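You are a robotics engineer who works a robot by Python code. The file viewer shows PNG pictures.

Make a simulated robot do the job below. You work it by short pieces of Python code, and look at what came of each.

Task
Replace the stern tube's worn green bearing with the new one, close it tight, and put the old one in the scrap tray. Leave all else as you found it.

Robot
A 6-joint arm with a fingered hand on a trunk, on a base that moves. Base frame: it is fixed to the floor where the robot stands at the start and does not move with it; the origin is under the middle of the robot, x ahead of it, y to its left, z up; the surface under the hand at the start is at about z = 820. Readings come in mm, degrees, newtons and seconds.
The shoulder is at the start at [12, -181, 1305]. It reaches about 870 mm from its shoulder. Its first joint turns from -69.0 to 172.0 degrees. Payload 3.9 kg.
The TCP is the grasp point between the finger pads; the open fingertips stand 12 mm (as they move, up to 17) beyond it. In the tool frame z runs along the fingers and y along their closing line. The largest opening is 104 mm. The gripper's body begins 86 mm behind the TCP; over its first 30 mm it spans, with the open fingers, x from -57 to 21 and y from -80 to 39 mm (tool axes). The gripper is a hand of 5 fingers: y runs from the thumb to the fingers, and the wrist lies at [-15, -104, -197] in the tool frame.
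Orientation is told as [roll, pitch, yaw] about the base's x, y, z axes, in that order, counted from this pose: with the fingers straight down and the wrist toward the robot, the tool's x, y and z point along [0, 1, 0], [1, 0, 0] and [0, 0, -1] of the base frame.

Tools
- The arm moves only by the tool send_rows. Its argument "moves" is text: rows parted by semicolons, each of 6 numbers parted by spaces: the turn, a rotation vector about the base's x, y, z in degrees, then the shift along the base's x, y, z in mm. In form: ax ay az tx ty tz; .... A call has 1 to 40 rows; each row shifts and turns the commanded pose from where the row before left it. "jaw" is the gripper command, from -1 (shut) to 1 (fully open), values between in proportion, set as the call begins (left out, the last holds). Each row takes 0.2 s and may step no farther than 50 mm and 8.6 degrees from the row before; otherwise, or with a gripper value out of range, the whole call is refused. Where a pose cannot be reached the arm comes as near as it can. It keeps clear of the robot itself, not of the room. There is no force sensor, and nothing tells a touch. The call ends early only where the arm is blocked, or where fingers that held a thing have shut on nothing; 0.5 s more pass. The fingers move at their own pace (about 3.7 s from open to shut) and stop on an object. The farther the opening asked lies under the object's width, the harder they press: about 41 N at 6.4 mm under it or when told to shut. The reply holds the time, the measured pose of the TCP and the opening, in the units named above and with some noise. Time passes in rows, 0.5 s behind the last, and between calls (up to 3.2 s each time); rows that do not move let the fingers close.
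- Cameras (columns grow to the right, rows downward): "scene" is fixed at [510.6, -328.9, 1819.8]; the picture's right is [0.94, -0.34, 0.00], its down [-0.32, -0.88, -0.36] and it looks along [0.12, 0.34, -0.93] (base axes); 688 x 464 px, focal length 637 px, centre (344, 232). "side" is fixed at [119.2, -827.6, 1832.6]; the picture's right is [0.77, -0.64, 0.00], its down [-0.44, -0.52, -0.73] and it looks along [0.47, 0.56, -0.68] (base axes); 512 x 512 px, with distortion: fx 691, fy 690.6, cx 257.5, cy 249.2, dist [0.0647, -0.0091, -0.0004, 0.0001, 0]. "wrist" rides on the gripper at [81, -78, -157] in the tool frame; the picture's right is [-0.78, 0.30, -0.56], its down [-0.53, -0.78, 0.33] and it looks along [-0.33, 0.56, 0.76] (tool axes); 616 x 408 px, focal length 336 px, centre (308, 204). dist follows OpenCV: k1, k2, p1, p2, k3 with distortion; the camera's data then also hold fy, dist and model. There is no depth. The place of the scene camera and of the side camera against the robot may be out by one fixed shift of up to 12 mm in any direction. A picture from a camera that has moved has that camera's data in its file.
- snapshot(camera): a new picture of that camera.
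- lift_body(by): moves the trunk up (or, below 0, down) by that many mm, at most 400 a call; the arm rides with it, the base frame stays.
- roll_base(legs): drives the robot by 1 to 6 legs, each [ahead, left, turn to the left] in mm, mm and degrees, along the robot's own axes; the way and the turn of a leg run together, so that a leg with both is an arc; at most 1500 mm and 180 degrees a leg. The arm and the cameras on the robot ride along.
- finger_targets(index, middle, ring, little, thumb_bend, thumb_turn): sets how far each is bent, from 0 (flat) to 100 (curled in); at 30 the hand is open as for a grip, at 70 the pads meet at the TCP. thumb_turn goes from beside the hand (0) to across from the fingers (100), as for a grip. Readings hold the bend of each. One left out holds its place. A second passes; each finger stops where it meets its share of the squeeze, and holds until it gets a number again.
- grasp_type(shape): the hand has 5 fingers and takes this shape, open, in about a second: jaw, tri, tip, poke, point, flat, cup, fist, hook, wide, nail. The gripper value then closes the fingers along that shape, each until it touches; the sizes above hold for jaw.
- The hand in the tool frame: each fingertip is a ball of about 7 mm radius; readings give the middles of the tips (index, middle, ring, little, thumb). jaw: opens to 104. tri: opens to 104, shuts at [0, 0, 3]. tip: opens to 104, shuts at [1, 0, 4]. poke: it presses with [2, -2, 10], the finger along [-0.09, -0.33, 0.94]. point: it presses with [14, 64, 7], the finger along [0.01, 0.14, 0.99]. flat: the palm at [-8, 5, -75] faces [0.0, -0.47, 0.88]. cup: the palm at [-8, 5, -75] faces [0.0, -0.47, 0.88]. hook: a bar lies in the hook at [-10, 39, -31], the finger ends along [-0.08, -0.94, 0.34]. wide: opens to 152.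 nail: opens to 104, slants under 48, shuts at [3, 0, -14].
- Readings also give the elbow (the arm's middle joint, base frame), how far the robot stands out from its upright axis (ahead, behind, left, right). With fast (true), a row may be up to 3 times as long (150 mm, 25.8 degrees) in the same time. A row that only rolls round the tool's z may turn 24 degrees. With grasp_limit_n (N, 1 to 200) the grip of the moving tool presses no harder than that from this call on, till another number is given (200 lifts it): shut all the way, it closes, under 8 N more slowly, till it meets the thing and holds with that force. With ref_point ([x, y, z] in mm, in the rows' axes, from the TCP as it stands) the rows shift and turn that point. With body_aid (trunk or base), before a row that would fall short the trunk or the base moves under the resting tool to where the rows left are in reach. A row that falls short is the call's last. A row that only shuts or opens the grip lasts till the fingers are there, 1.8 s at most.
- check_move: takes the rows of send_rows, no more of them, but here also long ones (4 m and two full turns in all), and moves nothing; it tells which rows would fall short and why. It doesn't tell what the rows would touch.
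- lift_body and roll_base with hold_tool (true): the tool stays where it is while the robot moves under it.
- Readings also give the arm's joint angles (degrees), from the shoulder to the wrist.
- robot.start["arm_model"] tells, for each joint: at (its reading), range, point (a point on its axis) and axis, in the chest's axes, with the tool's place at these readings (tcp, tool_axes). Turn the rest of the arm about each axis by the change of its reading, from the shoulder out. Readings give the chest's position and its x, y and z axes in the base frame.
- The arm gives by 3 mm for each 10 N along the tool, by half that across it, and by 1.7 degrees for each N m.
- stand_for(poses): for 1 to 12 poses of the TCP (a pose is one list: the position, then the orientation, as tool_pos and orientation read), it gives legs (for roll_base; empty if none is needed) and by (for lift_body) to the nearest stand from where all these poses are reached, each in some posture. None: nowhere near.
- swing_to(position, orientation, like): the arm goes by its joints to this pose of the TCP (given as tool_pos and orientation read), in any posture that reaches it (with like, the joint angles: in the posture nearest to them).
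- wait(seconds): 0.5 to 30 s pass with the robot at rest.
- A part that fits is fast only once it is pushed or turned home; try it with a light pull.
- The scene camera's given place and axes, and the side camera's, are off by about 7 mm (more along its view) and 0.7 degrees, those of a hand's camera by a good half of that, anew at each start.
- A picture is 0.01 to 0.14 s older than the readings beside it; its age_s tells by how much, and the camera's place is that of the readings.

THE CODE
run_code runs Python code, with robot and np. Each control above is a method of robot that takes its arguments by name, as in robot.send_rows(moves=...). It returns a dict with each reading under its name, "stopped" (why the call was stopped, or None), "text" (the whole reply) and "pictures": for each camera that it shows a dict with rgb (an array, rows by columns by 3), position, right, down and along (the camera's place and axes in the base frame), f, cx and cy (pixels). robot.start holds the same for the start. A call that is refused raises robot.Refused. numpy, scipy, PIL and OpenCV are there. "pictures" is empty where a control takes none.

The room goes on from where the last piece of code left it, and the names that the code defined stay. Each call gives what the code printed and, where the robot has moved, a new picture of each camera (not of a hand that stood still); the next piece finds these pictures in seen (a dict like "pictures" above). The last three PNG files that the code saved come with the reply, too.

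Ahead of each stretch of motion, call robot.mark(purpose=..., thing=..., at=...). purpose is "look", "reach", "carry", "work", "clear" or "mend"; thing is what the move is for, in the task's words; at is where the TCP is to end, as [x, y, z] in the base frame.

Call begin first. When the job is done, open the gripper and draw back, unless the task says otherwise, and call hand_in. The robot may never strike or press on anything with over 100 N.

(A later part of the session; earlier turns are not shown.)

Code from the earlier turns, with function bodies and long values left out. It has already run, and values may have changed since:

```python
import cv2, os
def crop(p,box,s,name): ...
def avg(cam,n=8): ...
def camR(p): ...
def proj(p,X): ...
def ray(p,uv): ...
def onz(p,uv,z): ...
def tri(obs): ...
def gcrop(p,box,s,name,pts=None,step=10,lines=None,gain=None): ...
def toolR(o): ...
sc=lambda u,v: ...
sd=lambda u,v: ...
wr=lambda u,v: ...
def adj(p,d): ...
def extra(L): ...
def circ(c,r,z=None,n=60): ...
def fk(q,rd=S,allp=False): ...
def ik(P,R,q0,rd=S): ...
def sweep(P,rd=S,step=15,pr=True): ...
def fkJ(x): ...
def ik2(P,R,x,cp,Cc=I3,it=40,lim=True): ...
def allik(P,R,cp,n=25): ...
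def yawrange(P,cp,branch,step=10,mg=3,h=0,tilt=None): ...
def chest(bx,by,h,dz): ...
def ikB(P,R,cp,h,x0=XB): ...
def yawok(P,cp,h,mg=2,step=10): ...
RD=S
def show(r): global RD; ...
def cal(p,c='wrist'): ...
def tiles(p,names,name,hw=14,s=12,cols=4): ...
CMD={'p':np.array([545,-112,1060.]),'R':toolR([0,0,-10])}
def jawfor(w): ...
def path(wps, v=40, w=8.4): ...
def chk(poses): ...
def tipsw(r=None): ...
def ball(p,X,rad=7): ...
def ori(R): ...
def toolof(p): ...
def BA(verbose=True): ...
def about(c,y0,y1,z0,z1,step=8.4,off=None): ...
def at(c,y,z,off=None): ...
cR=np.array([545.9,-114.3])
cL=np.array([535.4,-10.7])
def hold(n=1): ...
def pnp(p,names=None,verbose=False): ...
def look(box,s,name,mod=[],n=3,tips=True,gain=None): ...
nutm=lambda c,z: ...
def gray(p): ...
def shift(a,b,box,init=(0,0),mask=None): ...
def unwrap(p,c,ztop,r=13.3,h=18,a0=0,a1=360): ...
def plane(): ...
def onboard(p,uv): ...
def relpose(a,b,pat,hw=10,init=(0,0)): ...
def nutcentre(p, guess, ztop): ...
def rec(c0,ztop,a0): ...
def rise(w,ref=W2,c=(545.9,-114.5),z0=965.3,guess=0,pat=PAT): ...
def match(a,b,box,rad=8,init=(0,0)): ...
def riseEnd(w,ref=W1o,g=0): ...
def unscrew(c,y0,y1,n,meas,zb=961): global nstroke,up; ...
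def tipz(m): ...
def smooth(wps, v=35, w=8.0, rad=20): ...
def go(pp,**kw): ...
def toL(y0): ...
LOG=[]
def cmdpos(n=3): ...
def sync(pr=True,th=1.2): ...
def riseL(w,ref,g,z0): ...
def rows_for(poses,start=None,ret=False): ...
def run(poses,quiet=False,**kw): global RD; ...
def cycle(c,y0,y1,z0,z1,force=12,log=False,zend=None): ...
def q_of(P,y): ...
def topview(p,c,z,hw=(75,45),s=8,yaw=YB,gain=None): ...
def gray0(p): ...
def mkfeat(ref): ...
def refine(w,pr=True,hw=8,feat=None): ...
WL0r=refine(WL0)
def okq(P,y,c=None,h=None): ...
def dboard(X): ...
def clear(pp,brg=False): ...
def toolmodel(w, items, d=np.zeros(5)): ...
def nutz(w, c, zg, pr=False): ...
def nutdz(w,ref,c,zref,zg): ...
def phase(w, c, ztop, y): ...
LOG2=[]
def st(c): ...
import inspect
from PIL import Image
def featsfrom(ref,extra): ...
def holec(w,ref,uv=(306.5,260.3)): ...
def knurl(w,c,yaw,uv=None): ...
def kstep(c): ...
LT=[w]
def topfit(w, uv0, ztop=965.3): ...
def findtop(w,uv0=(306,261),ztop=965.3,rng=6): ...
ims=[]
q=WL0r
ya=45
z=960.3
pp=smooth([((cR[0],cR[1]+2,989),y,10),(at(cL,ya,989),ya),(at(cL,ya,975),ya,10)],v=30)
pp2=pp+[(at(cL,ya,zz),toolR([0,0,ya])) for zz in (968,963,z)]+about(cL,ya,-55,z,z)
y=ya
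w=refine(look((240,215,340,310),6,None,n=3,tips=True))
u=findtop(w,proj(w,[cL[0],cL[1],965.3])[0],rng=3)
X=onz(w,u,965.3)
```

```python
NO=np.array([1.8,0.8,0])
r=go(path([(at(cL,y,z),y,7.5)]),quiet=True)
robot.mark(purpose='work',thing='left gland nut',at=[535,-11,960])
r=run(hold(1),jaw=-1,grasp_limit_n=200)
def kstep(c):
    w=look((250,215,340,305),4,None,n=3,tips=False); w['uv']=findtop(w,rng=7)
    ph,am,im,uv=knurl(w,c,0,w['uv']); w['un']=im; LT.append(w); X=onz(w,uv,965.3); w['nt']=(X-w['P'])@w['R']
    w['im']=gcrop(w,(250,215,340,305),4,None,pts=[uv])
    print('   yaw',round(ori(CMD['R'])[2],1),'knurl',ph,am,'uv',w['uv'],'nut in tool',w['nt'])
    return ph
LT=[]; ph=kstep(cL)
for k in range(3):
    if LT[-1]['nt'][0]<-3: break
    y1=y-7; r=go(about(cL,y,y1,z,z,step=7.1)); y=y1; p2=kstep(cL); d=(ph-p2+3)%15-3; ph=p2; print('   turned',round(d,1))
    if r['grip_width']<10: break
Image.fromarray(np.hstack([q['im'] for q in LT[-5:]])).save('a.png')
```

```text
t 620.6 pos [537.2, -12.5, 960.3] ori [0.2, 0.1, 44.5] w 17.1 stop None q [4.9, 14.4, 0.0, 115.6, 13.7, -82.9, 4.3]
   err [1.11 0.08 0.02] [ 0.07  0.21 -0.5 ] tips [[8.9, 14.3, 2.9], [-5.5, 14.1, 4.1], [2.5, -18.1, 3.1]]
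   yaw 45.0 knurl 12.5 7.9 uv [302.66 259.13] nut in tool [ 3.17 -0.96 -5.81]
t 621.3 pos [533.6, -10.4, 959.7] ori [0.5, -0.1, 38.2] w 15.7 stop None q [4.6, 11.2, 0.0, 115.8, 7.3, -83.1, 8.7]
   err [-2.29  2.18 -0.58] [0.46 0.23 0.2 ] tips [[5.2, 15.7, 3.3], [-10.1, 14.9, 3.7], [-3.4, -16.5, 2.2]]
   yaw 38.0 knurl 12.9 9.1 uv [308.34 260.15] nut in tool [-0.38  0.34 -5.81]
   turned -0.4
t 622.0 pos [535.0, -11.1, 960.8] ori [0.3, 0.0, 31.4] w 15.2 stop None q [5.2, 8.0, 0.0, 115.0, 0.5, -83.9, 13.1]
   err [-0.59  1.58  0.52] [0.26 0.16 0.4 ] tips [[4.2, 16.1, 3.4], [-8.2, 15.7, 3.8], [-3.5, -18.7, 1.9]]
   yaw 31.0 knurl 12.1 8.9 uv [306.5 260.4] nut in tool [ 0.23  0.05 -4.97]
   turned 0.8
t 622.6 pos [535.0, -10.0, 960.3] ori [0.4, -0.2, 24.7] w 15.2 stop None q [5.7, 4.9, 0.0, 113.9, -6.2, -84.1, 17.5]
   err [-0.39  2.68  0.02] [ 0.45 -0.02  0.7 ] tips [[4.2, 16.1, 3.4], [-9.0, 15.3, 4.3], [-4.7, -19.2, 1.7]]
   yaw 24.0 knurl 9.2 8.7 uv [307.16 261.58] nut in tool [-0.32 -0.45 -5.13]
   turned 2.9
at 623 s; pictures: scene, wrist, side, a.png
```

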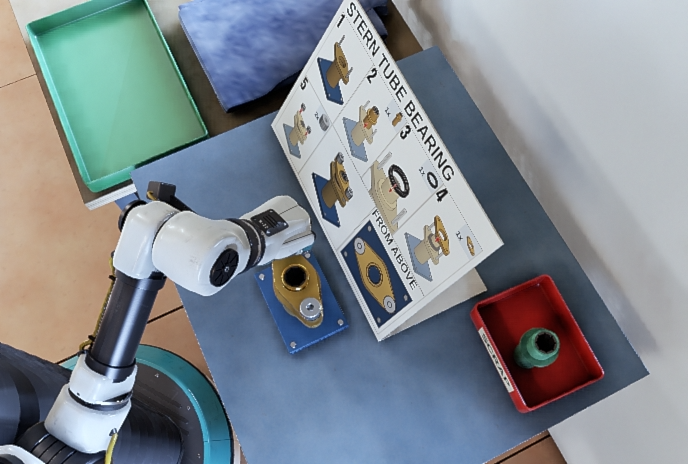

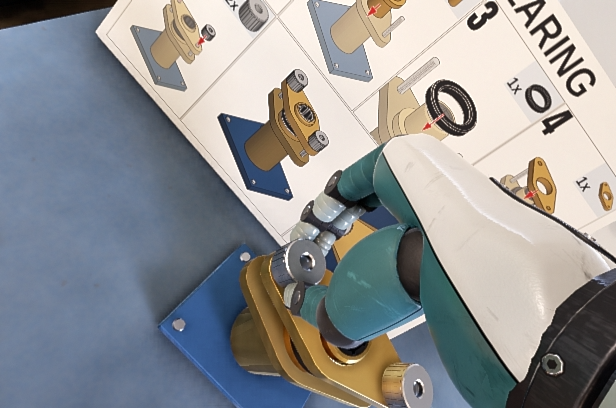

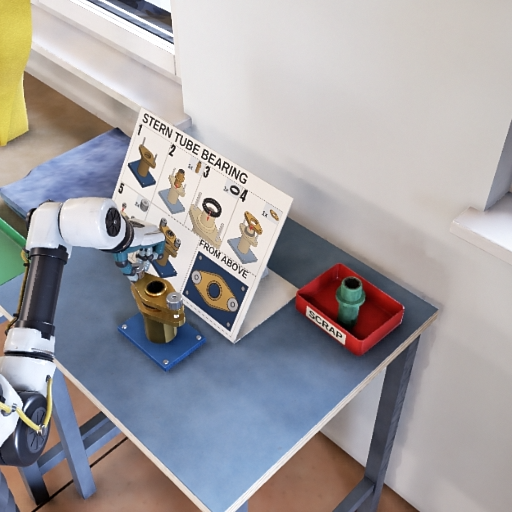

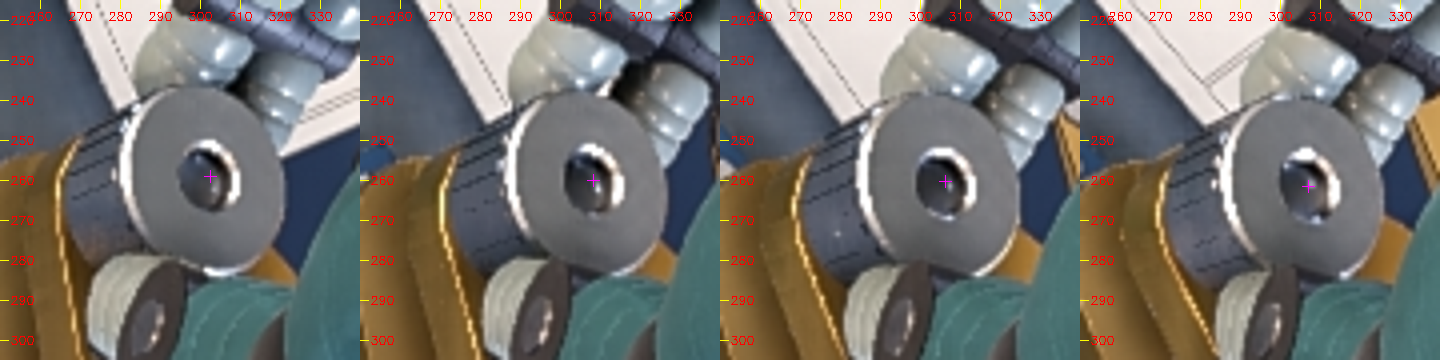

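```python
still=0
for k in range(6):
    if LT[-1]['nt'][0]<-3: break
    y1=y-7; r=go(about(cL,y,y1,z,z,step=7.1)); y=y1; p2=kstep(cL); d=(ph-p2+3)%15-3; ph=p2; print('   turned',round(d,1))
    still=still+1 if d<1.2 else 0
    if r['grip_width']<10 or still>=3: break
Image.fromarray(np.hstack([q['im'] for q in LT[-5:]])).save('a.png')
Image.fromarray(np.vstack([q['un'] for q in LT])).resize((348*3,42*2*(len(LT)))).save('b.png')
```

```text
t 623.3 pos [536.1, -13.9, 959.3] ori [0.2, -0.1, 17.3] w 15.2 stop None q [6.4, 2.0, 0.0, 112.6, -13.2, -84.7, 22.7]
   err [ 0.91 -1.22 -0.98] [ 0.22 -0.04  0.3 ] tips [[5.2, 16.3, 2.9], [-9.5, 12.7, 3.3], [-4.3, -17.1, 1.1]]
   yaw 17.0 knurl 6.4 9.2 uv [303.77 258.79] nut in tool [ 3.06 -0.92 -6.75]
   turned 2.8
t 624.2 pos [534.1, -19.7, 961.6] ori [0.0, -0.3, 10.2] w 10.0 stop None q [6.9, -0.6, 0.0, 111.3, -19.7, -85.7, 27.8]
   err [-0.79 -7.12  1.32] [ 0.05 -0.3   0.2 ] tips [[12.0, 19.1, 4.3], [-9.7, -6.8, -6.8], [0.1, -13.0, 1.2]]
   yaw 10.0 knurl 5.9 8.1 uv [296.83 249.28] nut in tool [ 8.42  2.52 -5.48]
   turned 0.5
t 624.9 pos [532.7, -18.1, 962.0] ori [-0.2, -0.1, 3.1] w 10.3 stop None q [8.1, -2.7, 0.0, 109.2, -25.4, -86.9, 33.4]
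   err [-1.99 -5.52  1.72] [-0.19 -0.11  0.1 ] tips [[9.0, 19.1, 4.0], [-10.6, -5.4, -5.9], [0.1, -13.0, 1.2]]
   yaw 3.0 knurl 3.4 7.2 uv [296.04 250.52] nut in tool [ 7.41  3.   -2.88]
   turned 2.5
t 625.5 pos [533.2, -20.7, 961.9] ori [-0.1, -0.3, -4.2] w 10.2 stop None q [9.3, -4.6, 0.0, 107.0, -30.6, -88.4, 39.3]
   err [-1.29 -8.22  1.62] [-0.12 -0.29 -0.2 ] tips [[10.0, 19.3, 3.8], [-9.3, -3.6, -5.5], [-0.5, -13.0, 1.1]]
   yaw -4.0 knurl 3.0 4.6 uv [295.33 250.67] nut in tool [ 8.64  1.69 -4.73]
   turned 0.4
t 626.2 pos [532.7, -21.0, 961.6] ori [-0.3, -0.5, -11.0] w 6.5 stop None q [10.4, -6.2, 0.0, 104.5, -35.7, -89.7, 45.1]
   err [-1.59 -8.72  1.32] [-0.39 -0.43 -0.  ] tips [[8.7, 17.8, 5.9], [-9.4, -5.4, -3.5], [-2.0, -12.5, 0.1]]
   yaw -11.0 knurl 3.6 3.6 uv [294.89 250.61] nut in tool [ 8.41  2.17 -3.63]
   turned -0.6
at 626 s; pictures: scene, wrist, side, a.png, b.png
```

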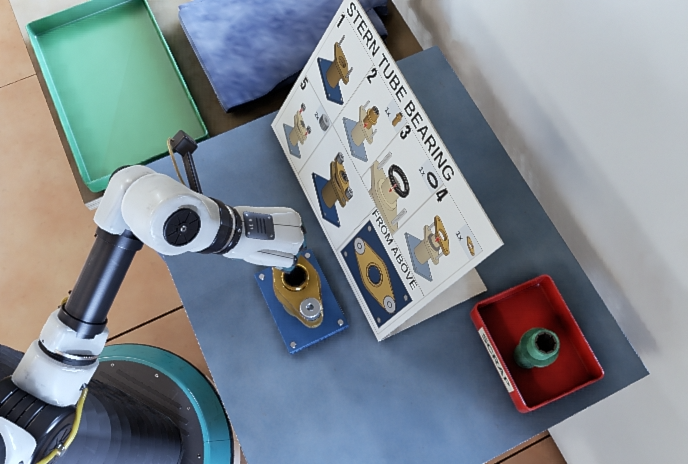

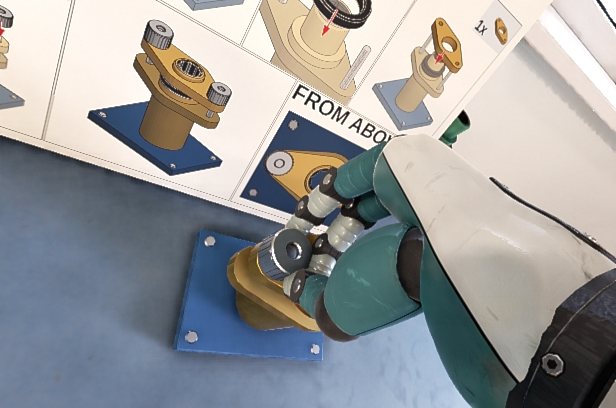

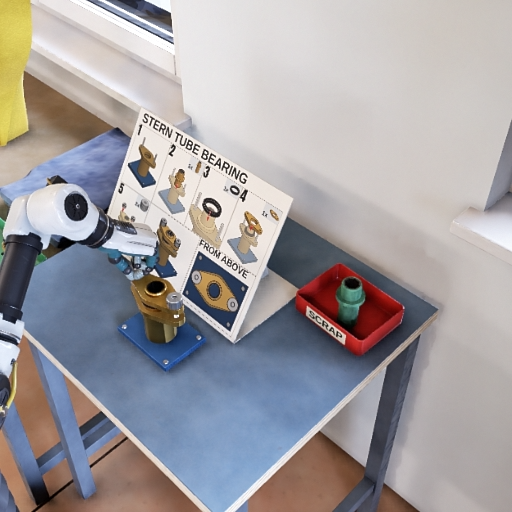

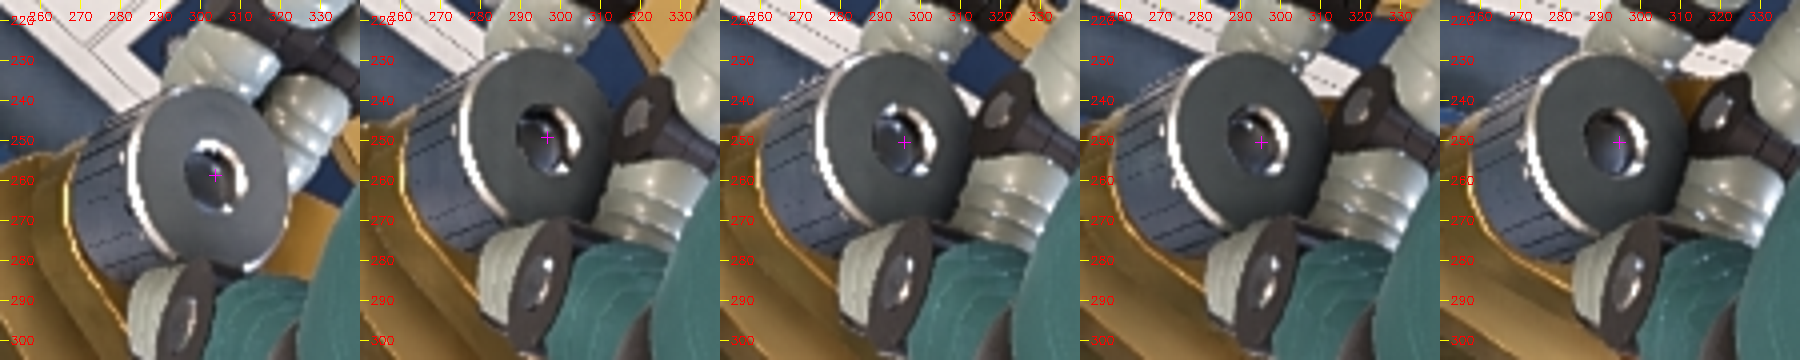

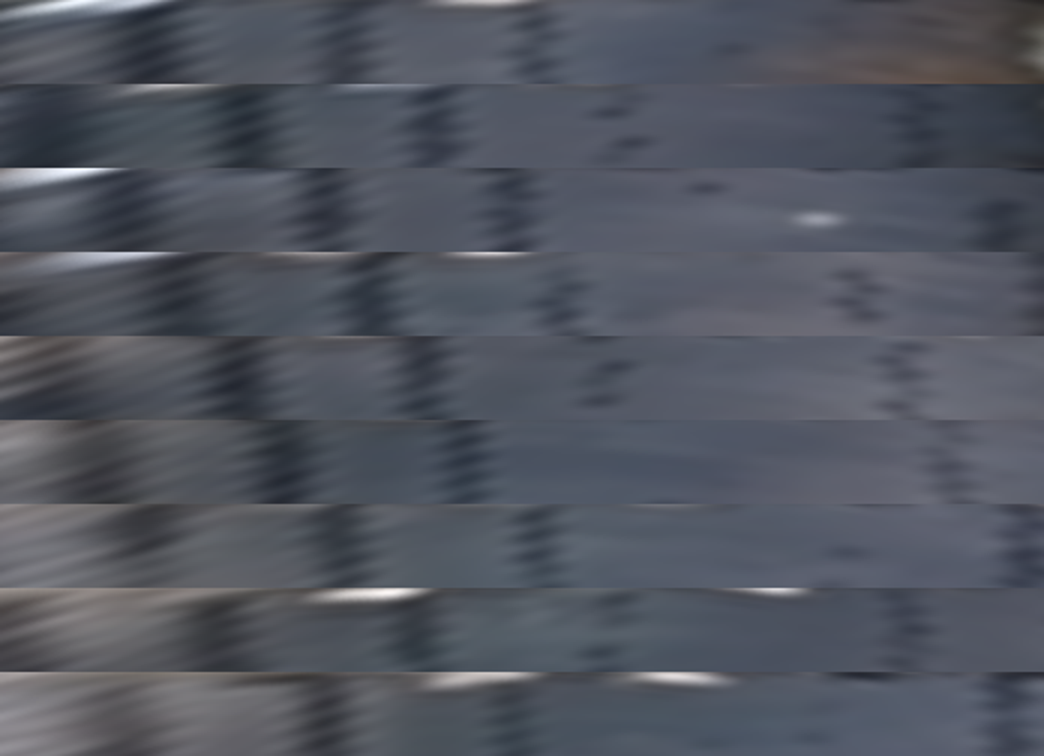

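```python
NO=np.array([1.0,0.3,0])
r=go([(at(cL,y,z,np.array([5,1,0])),CMD['R']),(at(cL,y,z,np.array([4,1,0])),CMD['R']),(at(cL,y,z,np.array([3,1,0])),CMD['R']),(at(cL,y,z,np.array([2,0.5,0])),CMD['R']),(at(cL,y,z),CMD['R'])],jaw=jawfor(40))
if r['grip_width']<37: r=run(hold(1),jaw=jawfor(40))
LT1=LT; LT=[]; ph=kstep(cL)
Image.fromarray(gcrop(LT[-1],(250,215,340,305),7,None,pts=[LT[-1]['uv']])).save('a.png')
w=refine(LT[-1]); print(onz(w,LT[-1]['uv'],965.3))
```

```text
t 627.7 pos [535.2, -9.8, 960.0] ori [0.2, 0.0, -11.0] w 41.9 stop None q [11.2, -6.3, 0.0, 103.7, -34.9, -89.5, 45.6]
   err [ 0.31  1.78 -0.28] [ 0.2  -0.04 -0.  ] tips [[7.4, 26.5, 3.1], [-9.6, 28.0, 3.8], [-0.3, -29.0, 3.9]]
   yaw -11.0 knurl 5.2 8.5 uv [307.01 260.48] nut in tool [-0.08  0.16 -4.99]
refine n 194 rms 0.15 tool [535.6  -10.73 960.44] [  0.18   0.05 -10.93] | read [535.01 -11.37 960.31] [  0.11   0.15 -10.85]
[535.8  -10.93 965.3 ]
at 628 s; pictures: scene, wrist, side, a.png
```

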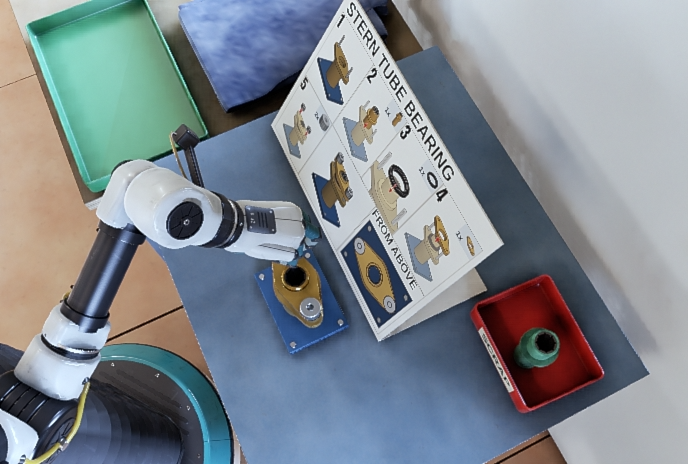

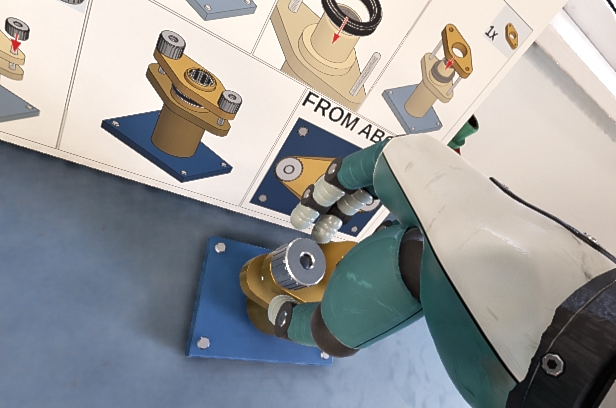

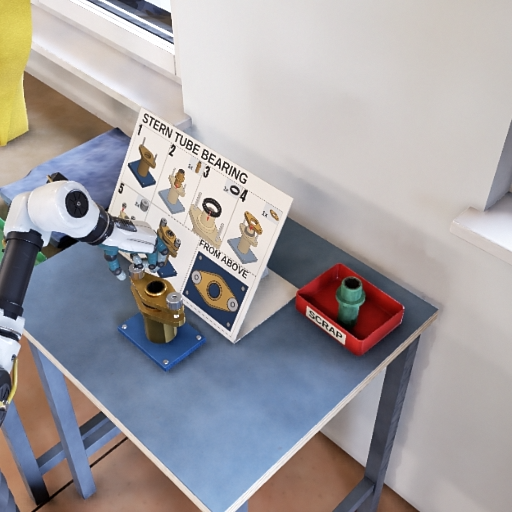

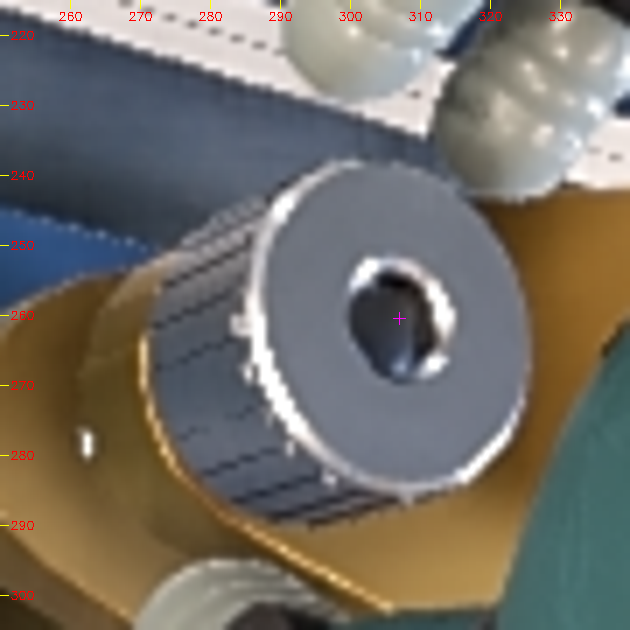

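```python
Jp=np.array([[-1.5,0.35],[-0.85,-1.45]])
def nutxy(): return np.linalg.solve(Jp,LT[-1]['uv']-[307,260.5])
def bite(c,nmax,ymin,step=6):
    global y,ph,NO
    r=run(hold(1),jaw=-1,grasp_limit_n=200); ph=kstep(c); tot=[0]
    for k in range(nmax):
        x=nutxy()[0]
        if abs(x)>5 or r['grip_width']<11 or y-step<ymin: break
        if k>=1: NO=np.array([float(np.clip(NO[0]-0.7*x,-3,4)),NO[1],0])
        y1=y-step; r=go(about(c,y,y1,z,z,step=step+.1)); y=y1; p2=kstep(c); d=(ph-p2+4)%15-4; ph=p2; tot.append(tot[-1]+d); print('   turned',round(tot[-1],1),'nut',nutxy(),'NO',NO)
        if k>=4 and tot[-1]-tot[-4]<1.2: break
NO=np.array([1.6,0.3,0])
bite(cL,7,-56)
Image.fromarray(np.hstack([q['im'] for q in LT[-5:]])).save('a.png')
Image.fromarray(np.vstack([q['un'] for q in LT])).resize((348*3,42*2*(len(LT)))).save('b.png')
```

```text
t 629.5 pos [534.8, -10.3, 959.8] ori [0.1, 0.0, -11.0] w 12.9 stop None q [11.0, -6.3, 0.0, 103.8, -35.1, -89.5, 45.6]
   err [-0.09  1.28 -0.48] [ 0.1  -0.02 -0.  ] tips [[11.3, 13.7, 4.0], [-8.1, 16.0, 3.7], [1.6, -18.3, 3.1]]
   yaw -11.0 knurl 5.2 9.2 uv [306.72 259.3 ] nut in tool [ 0.5   0.52 -5.32]
t 630.1 pos [534.4, -10.5, 960.1] ori [0.4, -0.1, -16.7] w 12.3 stop None q [12.2, -7.1, 0.0, 101.8, -38.0, -91.2, 50.8]
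   err [-0.29  1.68 -0.18] [ 0.35 -0.21  0.3 ] tips [[10.9, 14.1, 3.3], [-9.8, 15.3, 4.3], [-1.4, -17.0, 3.0]]
   yaw -17.0 knurl 5.3 8.1 uv [308.34 259.82] nut in tool [-0.63  0.84 -5.2 ]
   turned -0.1 nut [-0.69  0.87] NO [1.6 0.3 0. ]
t 630.7 pos [536.0, -9.3, 960.3] ori [0.6, -0.2, -22.6] w 11.8 stop None q [13.5, -7.8, 0.0, 99.6, -40.9, -93.2, 56.1]
   err [1.71 3.18 0.02] [ 0.48 -0.42  0.4 ] tips [[10.0, 12.8, 3.7], [-10.9, 15.9, 4.2], [-2.8, -16.5, 1.8]]
   yaw -23.0 knurl 5.5 6.7 uv [309.4 260.9] nut in tool [-1.65  0.78 -4.89]
   turned -0.3 nut [-1.47  0.58] NO [2.08 0.3  0.  ]
t 631.4 pos [535.9, -9.5, 960.3] ori [0.5, 0.0, -28.5] w 11.6 stop None q [14.8, -8.4, 0.0, 97.4, -43.4, -95.5, 61.3]
   err [2.31 3.78 0.02] [ 0.44 -0.24  0.5 ] tips [[10.0, 12.8, 3.7], [-8.4, 15.4, 3.5], [-4.6, -16.4, 2.6]]
   yaw -29.0 knurl 5.8 8.1 uv [309.18 260.32] nut in tool [-1.17  0.79 -5.32]
   turned -0.6 nut [-1.25  0.86] NO [3.11 0.3  0.  ]
t 632.0 pos [535.8, -9.8, 960.2] ori [0.6, -0.1, -34.2] w 11.5 stop None q [16.1, -8.7, 0.0, 95.2, -45.0, -98.1, 66.4]
   err [ 2.91  3.98 -0.08] [ 0.44 -0.42  0.8 ] tips [[10.6, 12.4, 4.4], [-8.4, 15.4, 3.5], [-4.6, -16.4, 2.6]]
   yaw -35.0 knurl 2.8 7.8 uv [309.02 259.76] nut in tool [-1.11  1.19 -5.04]
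   turned 2.4 nut [-1.08  1.15] NO [3.98 0.3  0.  ]
t 632.6 pos [535.6, -10.0, 959.8] ori [0.3, 0.2, -40.3] w 11.7 stop None q [17.9, -8.8, 0.0, 92.4, -46.2, -101.2, 72.0]
   err [ 3.01  3.48 -0.48] [ 0.36 -0.04  0.7 ] tips [[10.6, 12.4, 4.4], [-9.5, 15.5, 3.6], [-4.0, -15.7, 1.5]]
   yaw -41.0 knurl 14.7 9.2 uv [308.67 259.21] nut in tool [-0.29  0.86 -6.  ]
   turned 5.5 nut [-0.8   1.36] NO [4.  0.3 0. ]
t 633.2 pos [535.9, -9.8, 959.8] ori [0.7, -0.3, -45.8] w 11.5 stop None q [19.3, -9.0, 0.0, 89.9, -47.6, -103.5, 77.1]
   err [ 3.61  3.38 -0.48] [ 0.27 -0.71  1.2 ] tips [[10.6, 12.4, 4.4], [-9.5, 15.5, 3.6], [-6.0, -16.6, 2.4]]
   yaw -47.0 knurl 14.7 9.2 uv [309.19 259.2 ] nut in tool [-0.77  1.21 -5.67]
   turned 5.5 nut [-1.1   1.54] NO [4.  0.3 0. ]
t 633.7 pos [533.6, -12.1, 959.3] ori [0.4, 0.0, -52.1] w 11.0 stop None q [21.2, -8.8, 0.0, 87.1, -47.7, -107.0, 82.8]
   err [ 1.61  0.78 -0.98] [ 0.24 -0.32  0.9 ] tips [[10.7, 13.9, 4.1], [-9.9, 14.1, 3.3], [-6.0, -16.6, 2.4]]
   yaw -53.0 knurl 14.4 8.4 uv [306.22 258.41] nut in tool [ 0.99  0.82 -5.33]
   turned 5.8 nut [0.75 1.  ] NO [4.  0.3 0. ]
Traceback (most recent call last):
  File "code121", line 15, in <module>
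    Image.fromarray(np.vstack([q['un'] for q in LT])).resize((348*3,42*2*(len(LT)))).save('b.png')
                    ~~~~~~~~~^^^^^^^^^^^^^^^^^^^^^^^
ValueError: all the input array dimensions except for the concatenation axis must match exactly, but along dimension 1, the array at index 0 has size 348 and the array at index 1 has size 349
at 634 s; pictures: scene, wrist, side, a.png
```

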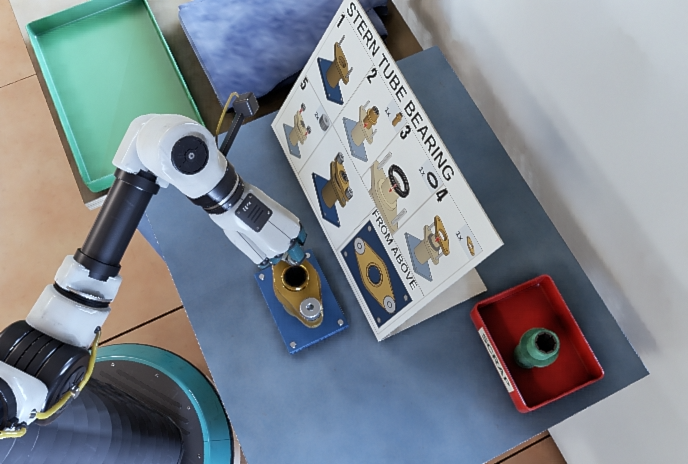

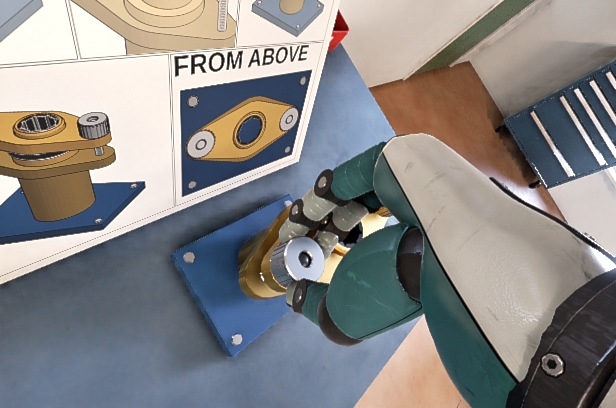

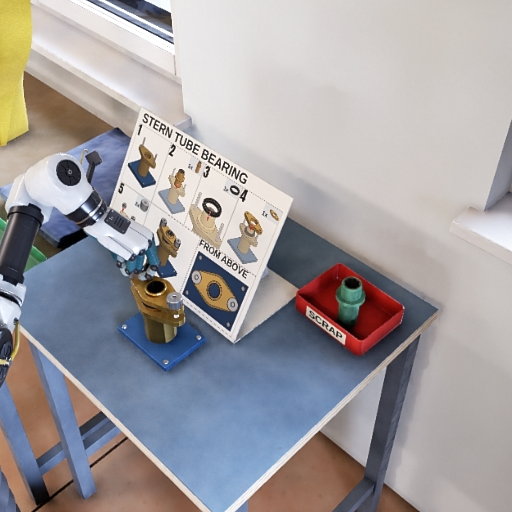

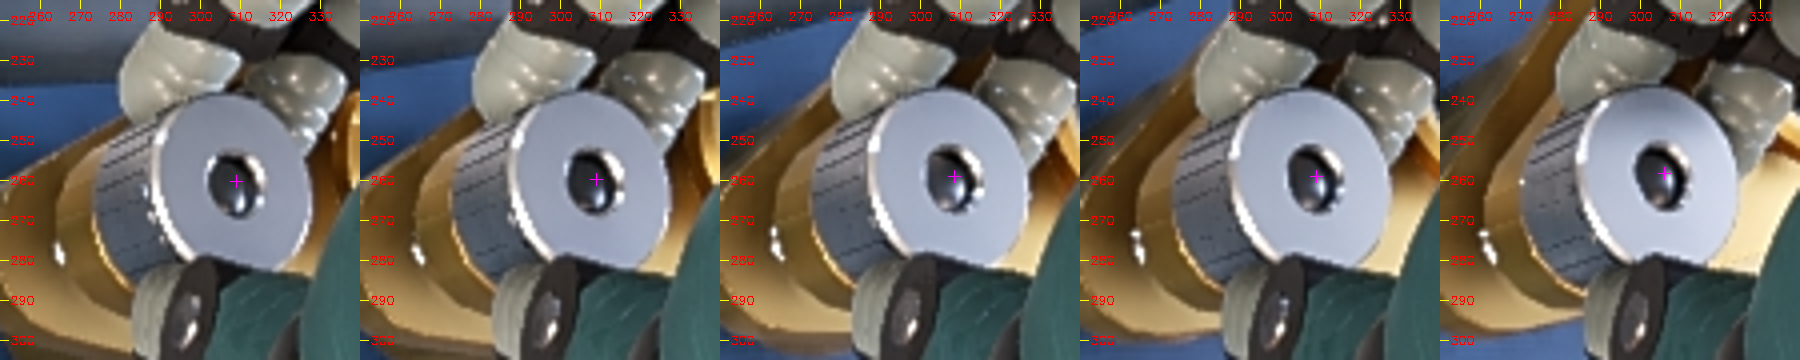

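```python
robot.mark(purpose='clear',thing='left gland nut',at=[535,-11,989])
NO=np.array([1.0,0.3,0])
r=go([(at(cL,y,z,np.array([2,0.3,0])),CMD['R']),(at(cL,y,z),CMD['R'])],jaw=jawfor(40),quiet=True)
if r['grip_width']<37: r=run(hold(1),jaw=jawfor(40))
LT2=LT; LT=[]; phL=kstep(cL)
robot.mark(purpose='reach',thing='right gland nut',at=[546,-114,960])
ya=15
pp=smooth([(at(cL,y,989),y,14),(at(cR,ya,989),ya),(at(cR,ya,z),ya,8)],v=30,rad=10)
print(clear(pp))
r=go(pp); y=ya
ph=kstep(cR); print(nutxy())
Image.fromarray(np.hstack([q['im'] for q in LT[-5:]])).save('a.png')
```

```text
yaw -53.0 knurl 14.0 8.7 uv [306.29 259.58] nut in tool [ 1.3  -0.38 -6.5 ]
{'cam': 174, 'brk': 226, 'wrist': 247, 'wrist2': 290, 'neck': 224, 'palm': 147, 'fing': 105, 'thumb': 172, 'forearm': 245, 'J2max': 30}
t 638.9 pos [546.5, -115.0, 961.8] ori [0.3, 0.4, 14.8] w 41.7 stop None q [-7.7, 27.4, 0.0, 122.2, 5.2, -82.7, 39.9]
   err [0.61 0.38 1.52] [ 0.19  0.46 -0.2 ] tips [[8.6, 28.1, 3.8], [-7.9, 27.5, 4.3], [-0.2, -27.8, 3.3]]
   yaw 15.0 knurl 14.1 9.9 uv [306. 261.] nut in tool [ 0.5  -0.53 -5.15]
[ 0.52 -0.65]
at 639 s; pictures: scene, wrist, side, a.png
```

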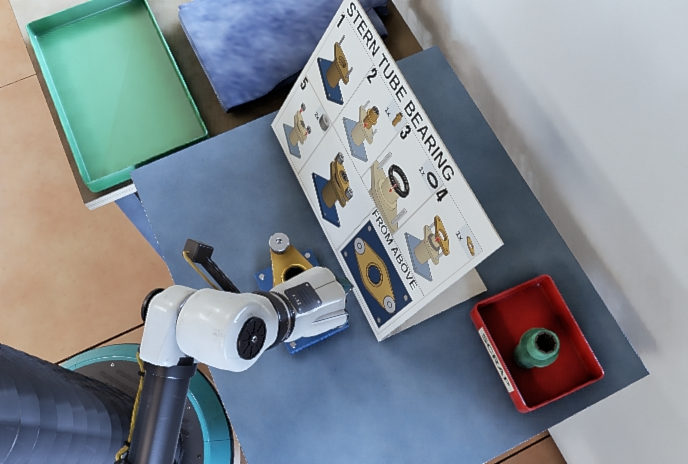

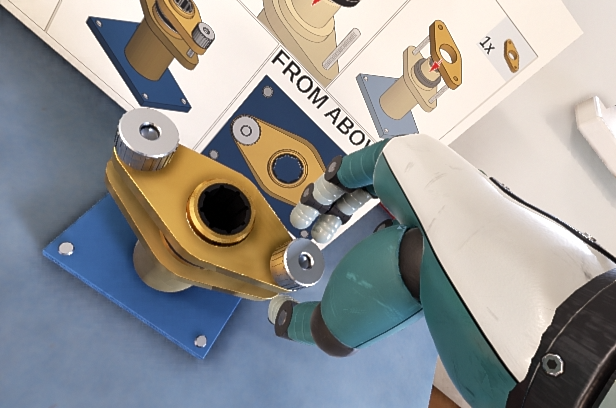

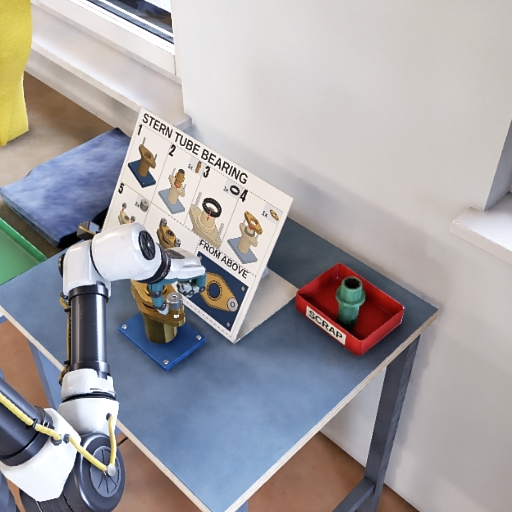

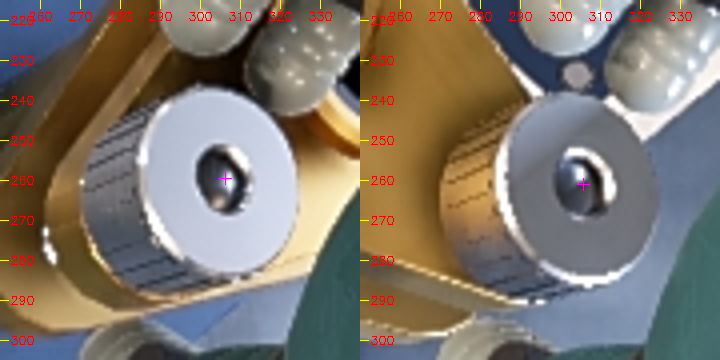

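```python
robot.mark(purpose='work',thing='right gland nut',at=[546,-114,960])
NO=np.array([1.3,1.0,0])
bite(cR,10,-52)
Image.fromarray(np.hstack([q['im'] for q in LT[-5:]])).save('a.png')
Image.fromarray(np.vstack([q['un'][:,:348] for q in LT])).resize((348*3,42*2*(len(LT)))).save('b.png')
```

```text
t 640.6 pos [546.1, -115.2, 961.6] ori [0.3, 0.4, 14.8] w 16.9 stop None q [-7.8, 27.4, 0.0, 122.2, 5.1, -82.7, 39.9]
   err [0.21 0.18 1.32] [ 0.19  0.46 -0.2 ] tips [[9.3, 14.6, 4.5], [-9.6, 14.7, 4.2], [0.3, -17.5, 2.3]]
   yaw 15.0 knurl 13.9 9.8 uv [306.32 260.23] nut in tool [ 0.51 -0.06 -5.24]
t 641.3 pos [545.2, -113.6, 959.9] ori [0.6, 0.1, 9.0] w 16.9 stop None q [-6.6, 23.6, 0.0, 121.6, -0.2, -85.3, 42.6]
   err [ 0.11  2.18 -0.38] [ 0.58  0.19 -0.  ] tips [[9.3, 14.6, 4.5], [-15.6, 13.0, 1.7], [-2.2, -16.6, 1.7]]
   yaw 9.0 knurl 13.5 9.3 uv [309.92 260.64] nut in tool [-1.71  0.89 -5.27]
   turned 0.4 nut [-1.74  0.92] NO [1.3 1.  0. ]
t 642.0 pos [546.7, -118.5, 960.0] ori [0.1, -0.1, 2.8] w 13.7 stop None q [-5.0, 20.3, 0.0, 120.5, -5.8, -88.1, 45.2]
   err [ 1.71 -1.62 -0.28] [ 0.1  -0.09 -0.2 ] tips [[9.1, 15.6, 3.8], [-8.7, 13.9, 2.1], [-0.9, -17.4, 1.7]]
   yaw 3.0 knurl 13.9 7.2 uv [302.73 256.45] nut in tool [ 3.8   0.34 -6.07]
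   turned 0.0 nut [3.08 0.99] NO [2.51 1.   0.  ]
t 642.6 pos [546.2, -117.5, 961.3] ori [-0.2, -0.3, -2.8] w 14.1 stop None q [-2.9, 16.4, 0.0, 118.8, -11.6, -90.5, 47.1]
   err [ 1.31 -2.92  1.02] [-0.21 -0.29  0.2 ] tips [[9.1, 15.6, 3.8], [-8.7, 13.9, 2.1], [-4.0, -16.2, 2.0]]
   yaw -3.0 knurl 13.5 7.1 uv [304.34 257.7 ] nut in tool [ 1.77  1.09 -4.38]
   turned 0.4 nut [1.96 0.79] NO [0.36 1.   0.  ]
t 643.2 pos [543.8, -114.6, 961.1] ori [-0.1, -0.3, -9.0] w 14.2 stop None q [-0.8, 13.6, 0.0, 116.8, -16.2, -92.8, 50.1]
   err [-1.29 -1.42  0.82] [-0.15 -0.28 -0.  ] tips [[9.1, 15.3, 3.9], [-9.1, 15.5, 3.3], [-5.6, -15.6, 2.0]]
   yaw -9.0 knurl 14.1 8.7 uv [305.79 258.76] nut in tool [ 0.83  0.85 -4.66]
   turned -0.2 nut [0.96 0.64] NO [-1.01  1.    0.  ]
t 643.8 pos [545.3, -115.2, 960.6] ori [-0.2, -0.2, -15.0] w 14.2 stop None q [1.1, 11.2, 0.0, 114.8, -20.5, -95.2, 53.4]
   err [-0.09 -2.82  0.32] [-0.24 -0.14 -0.  ] tips [[9.3, 13.8, 4.1], [-9.4, 15.7, 3.1], [-7.1, -15.9, 0.9]]
   yaw -15.0 knurl 13.6 7.4 uv [307.17 259.75] nut in tool [ 0.06  0.51 -5.16]
   turned 0.3 nut [0.01 0.51] NO [-1.68  1.    0.  ]
at 644 s; pictures: scene, wrist, side, a.png, b.png
```

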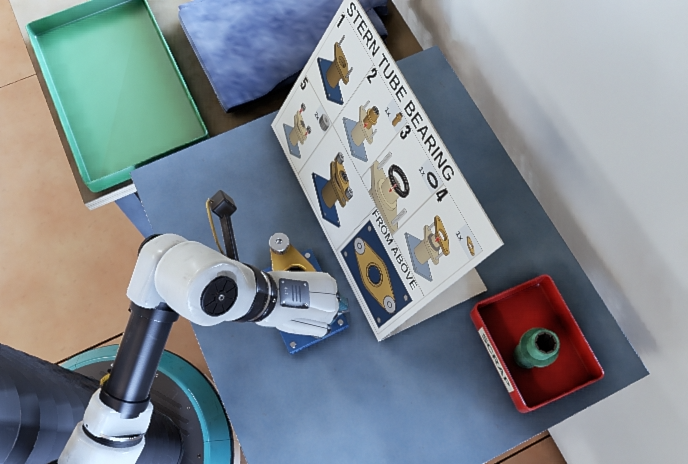

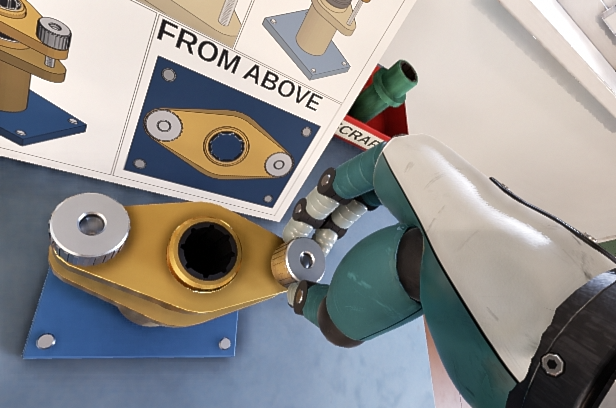

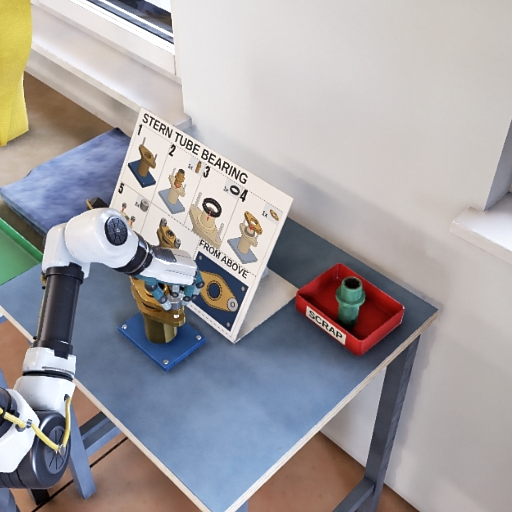

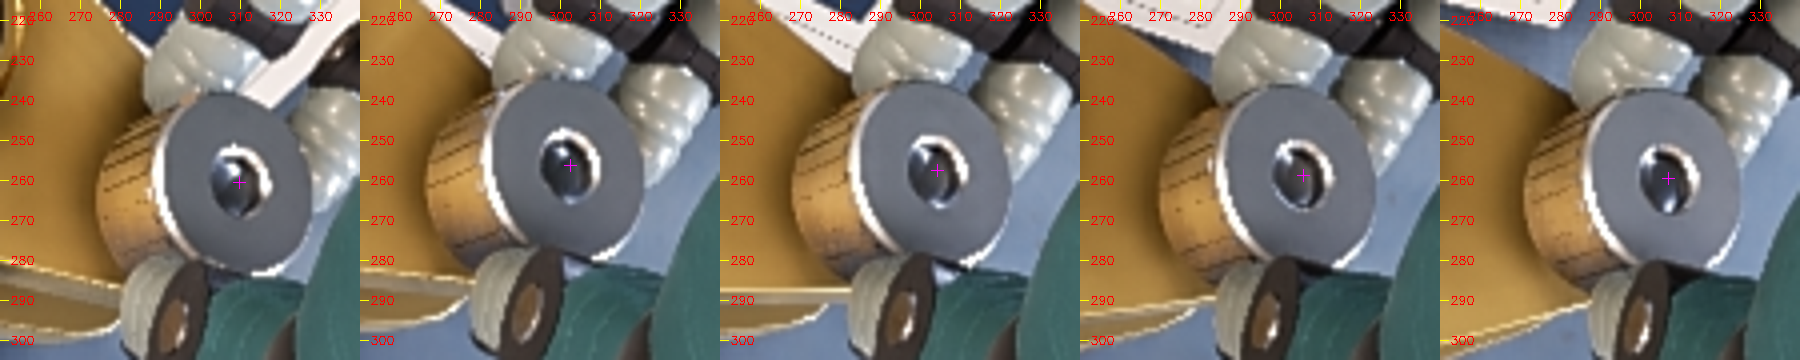

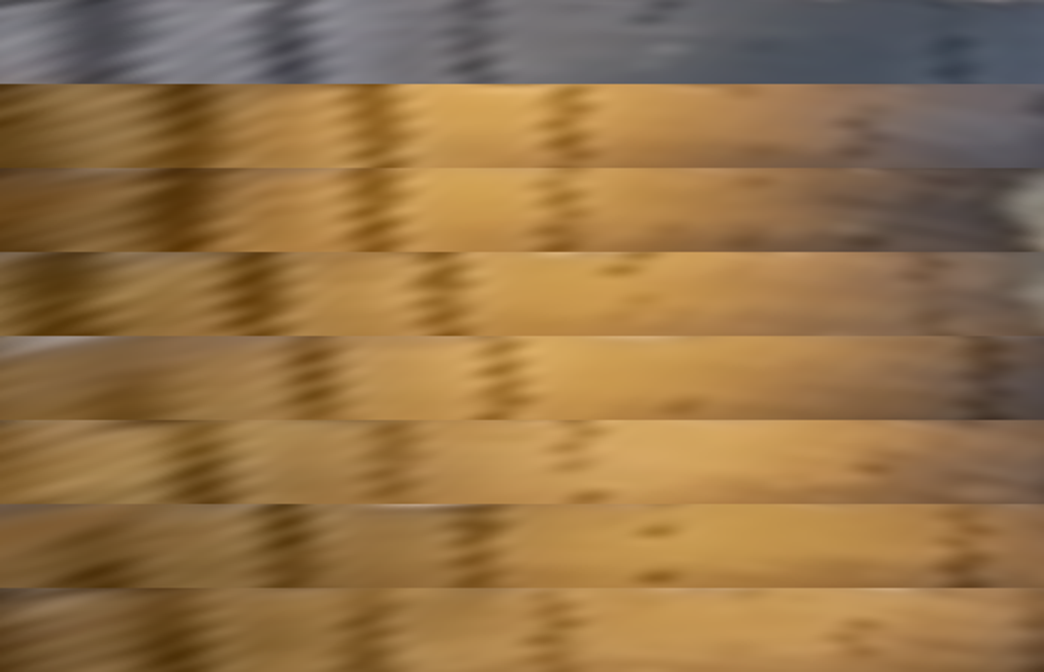

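```python
def more(c,n,ymin,xs=-1.0,g=0.9,step=6):
    global y,ph,NO
    for k in range(n):
        x=nutxy()[0]
        if abs(x)>5.5 or RD['grip_width']<10 or y-step<ymin or RD['fingertips'][4][0]<-12: break
        NO=np.array([float(np.clip(NO[0]-g*(x-xs),-3,4)),NO[1],0])
        y1=y-step; r=go(about(c,y,y1,z,z,step=step+.1)); y=y1; p2=kstep(c); d=(ph-p2+4)%15-4; ph=p2; print('   turned',round(d,1),'nut',nutxy(),'NO',NO)
more(cR,3,-52)
Image.fromarray(np.hstack([q['im'] for q in LT[-4:]])).save('a.png')
```

```text
t 644.5 pos [547.0, -113.3, 960.3] ori [0.2, -0.3, -20.5] w 14.1 stop None q [2.6, 9.5, 0.0, 112.9, -23.7, -96.9, 57.2]
   err [ 1.11 -1.82  0.02] [ 0.08 -0.35  0.5 ] tips [[8.8, 14.0, 3.1], [-11.3, 15.2, 3.1], [-8.4, -16.3, 1.5]]
   yaw -21.0 knurl 15.0 8.0 uv [309.14 260.13] nut in tool [-0.91  0.67 -5.71]
   turned -1.4 nut [-1.2   0.96] NO [-2.59  1.    0.  ]
t 645.1 pos [546.1, -112.6, 960.0] ori [0.1, -0.4, -26.2] w 13.8 stop None q [4.3, 7.9, 0.0, 110.8, -27.1, -99.1, 60.8]
   err [ 0.01 -0.92 -0.28] [-0.09 -0.4   0.8 ] tips [[9.4, 13.4, 2.9], [-11.3, 15.2, 3.1], [-10.5, -15.7, 0.5]]
   yaw -27.0 knurl 14.8 1.7 uv [310.14 261.05] nut in tool [-1.42  0.24 -6.22]
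   turned 0.2 nut [-1.92  0.75] NO [-2.4  1.   0. ]
t 645.9 pos [547.1, -113.1, 958.4] ori [0.3, -0.3, -32.7] w 13.8 stop None q [6.1, 6.8, 0.0, 108.4, -29.9, -101.8, 65.3]
   err [ 1.21 -0.72 -1.88] [ 0.09 -0.41  0.3 ] tips [[9.4, 13.4, 2.9], [-11.3, 14.0, 3.0], [-11.4, -14.5, 0.5]]
   yaw -33.0 knurl 14.6 5.0 uv [308.22 261.  ] nut in tool [-0.6  -0.03 -5.58]
   turned 0.2 nut [-0.79  0.11] NO [-1.58  1.    0.  ]
at 646 s; pictures: scene, wrist, side, a.png
```

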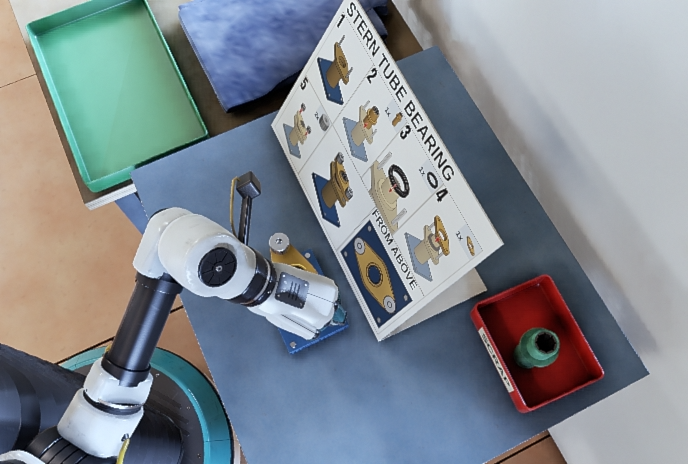

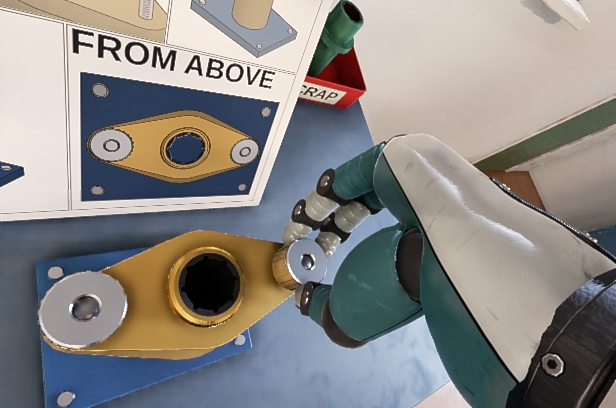

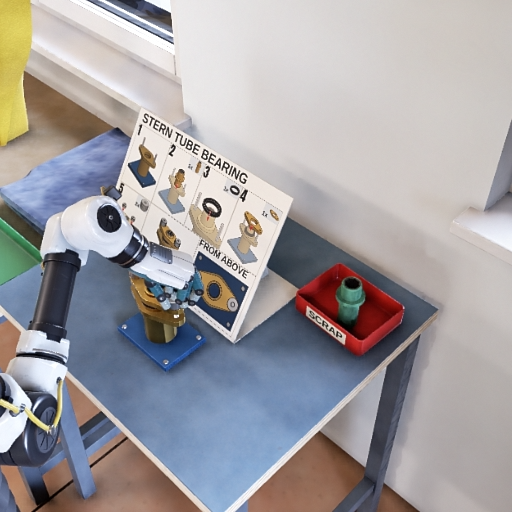

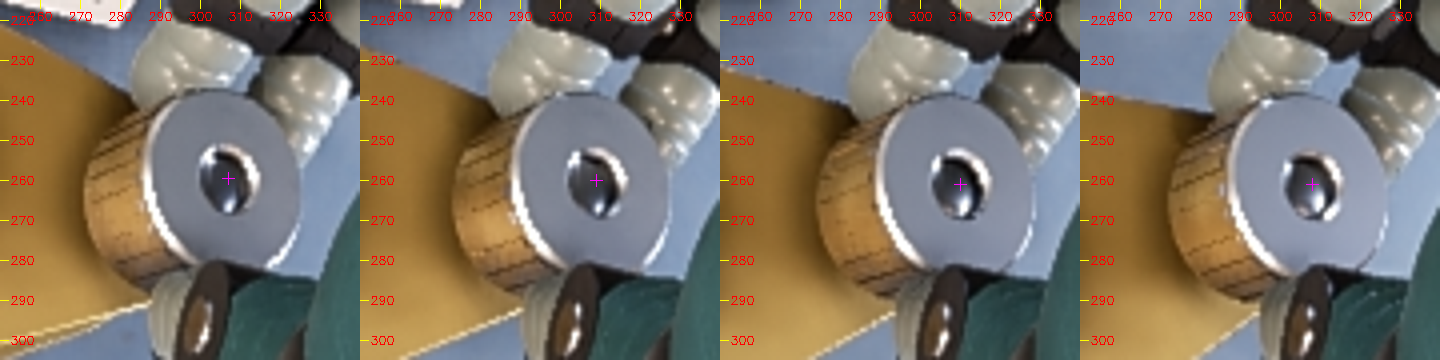

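```python
for nx in (-3.5,-4.5,-4.5):
    x=nutxy()[0]
    if x<-3.5: nx=NO[0]+2
    if RD['grip_width']<10 or RD['fingertips'][4][0]<-15: break
    NO=np.array([nx,1.0,0]); y1=y-7
    r=go(about(cR,y,y1,z,z,step=7.1)); y=y1; p2=kstep(cR); d=(ph-p2+4)%15-4; ph=p2; print('   turned',round(d,1),'nut',nutxy(),'NO',NO)
Image.fromarray(np.hstack([q['im'] for q in LT[-4:]])).save('a.png')
```

```text
t 646.4 pos [547.0, -113.3, 959.6] ori [0.2, -0.2, -39.5] w 13.7 stop None q [8.3, 5.8, 0.0, 105.6, -32.4, -104.9, 70.2]
   err [-0.39 -2.32 -0.68] [ 0.03 -0.28  0.5 ] tips [[8.8, 12.3, 3.1], [-11.3, 14.0, 3.0], [-12.8, -14.5, 0.4]]
   yaw -40.0 knurl 14.1 6.3 uv [309.27 261.92] nut in tool [-0.93 -0.65 -6.49]
   turned 0.5 nut [-1.53 -0.08] NO [-3.5  1.   0. ]
t 647.1 pos [549.4, -114.4, 958.8] ori [0.4, -0.5, -46.2] w 12.8 stop None q [10.3, 5.1, 0.0, 102.7, -34.5, -107.6, 75.7]
   err [ 0.91 -3.92 -1.48] [-0.09 -0.63  0.8 ] tips [[9.1, 9.9, 3.2], [-11.3, 14.0, 3.0], [-15.3, -12.9, -1.6]]
   yaw -47.0 knurl 14.2 6.7 uv [310.74 263.22] nut in tool [-2.11 -0.83 -6.42]
   turned -0.1 nut [-2.58 -0.37] NO [-4.5  1.   0. ]
at 647 s; pictures: scene, wrist, side, a.png
```

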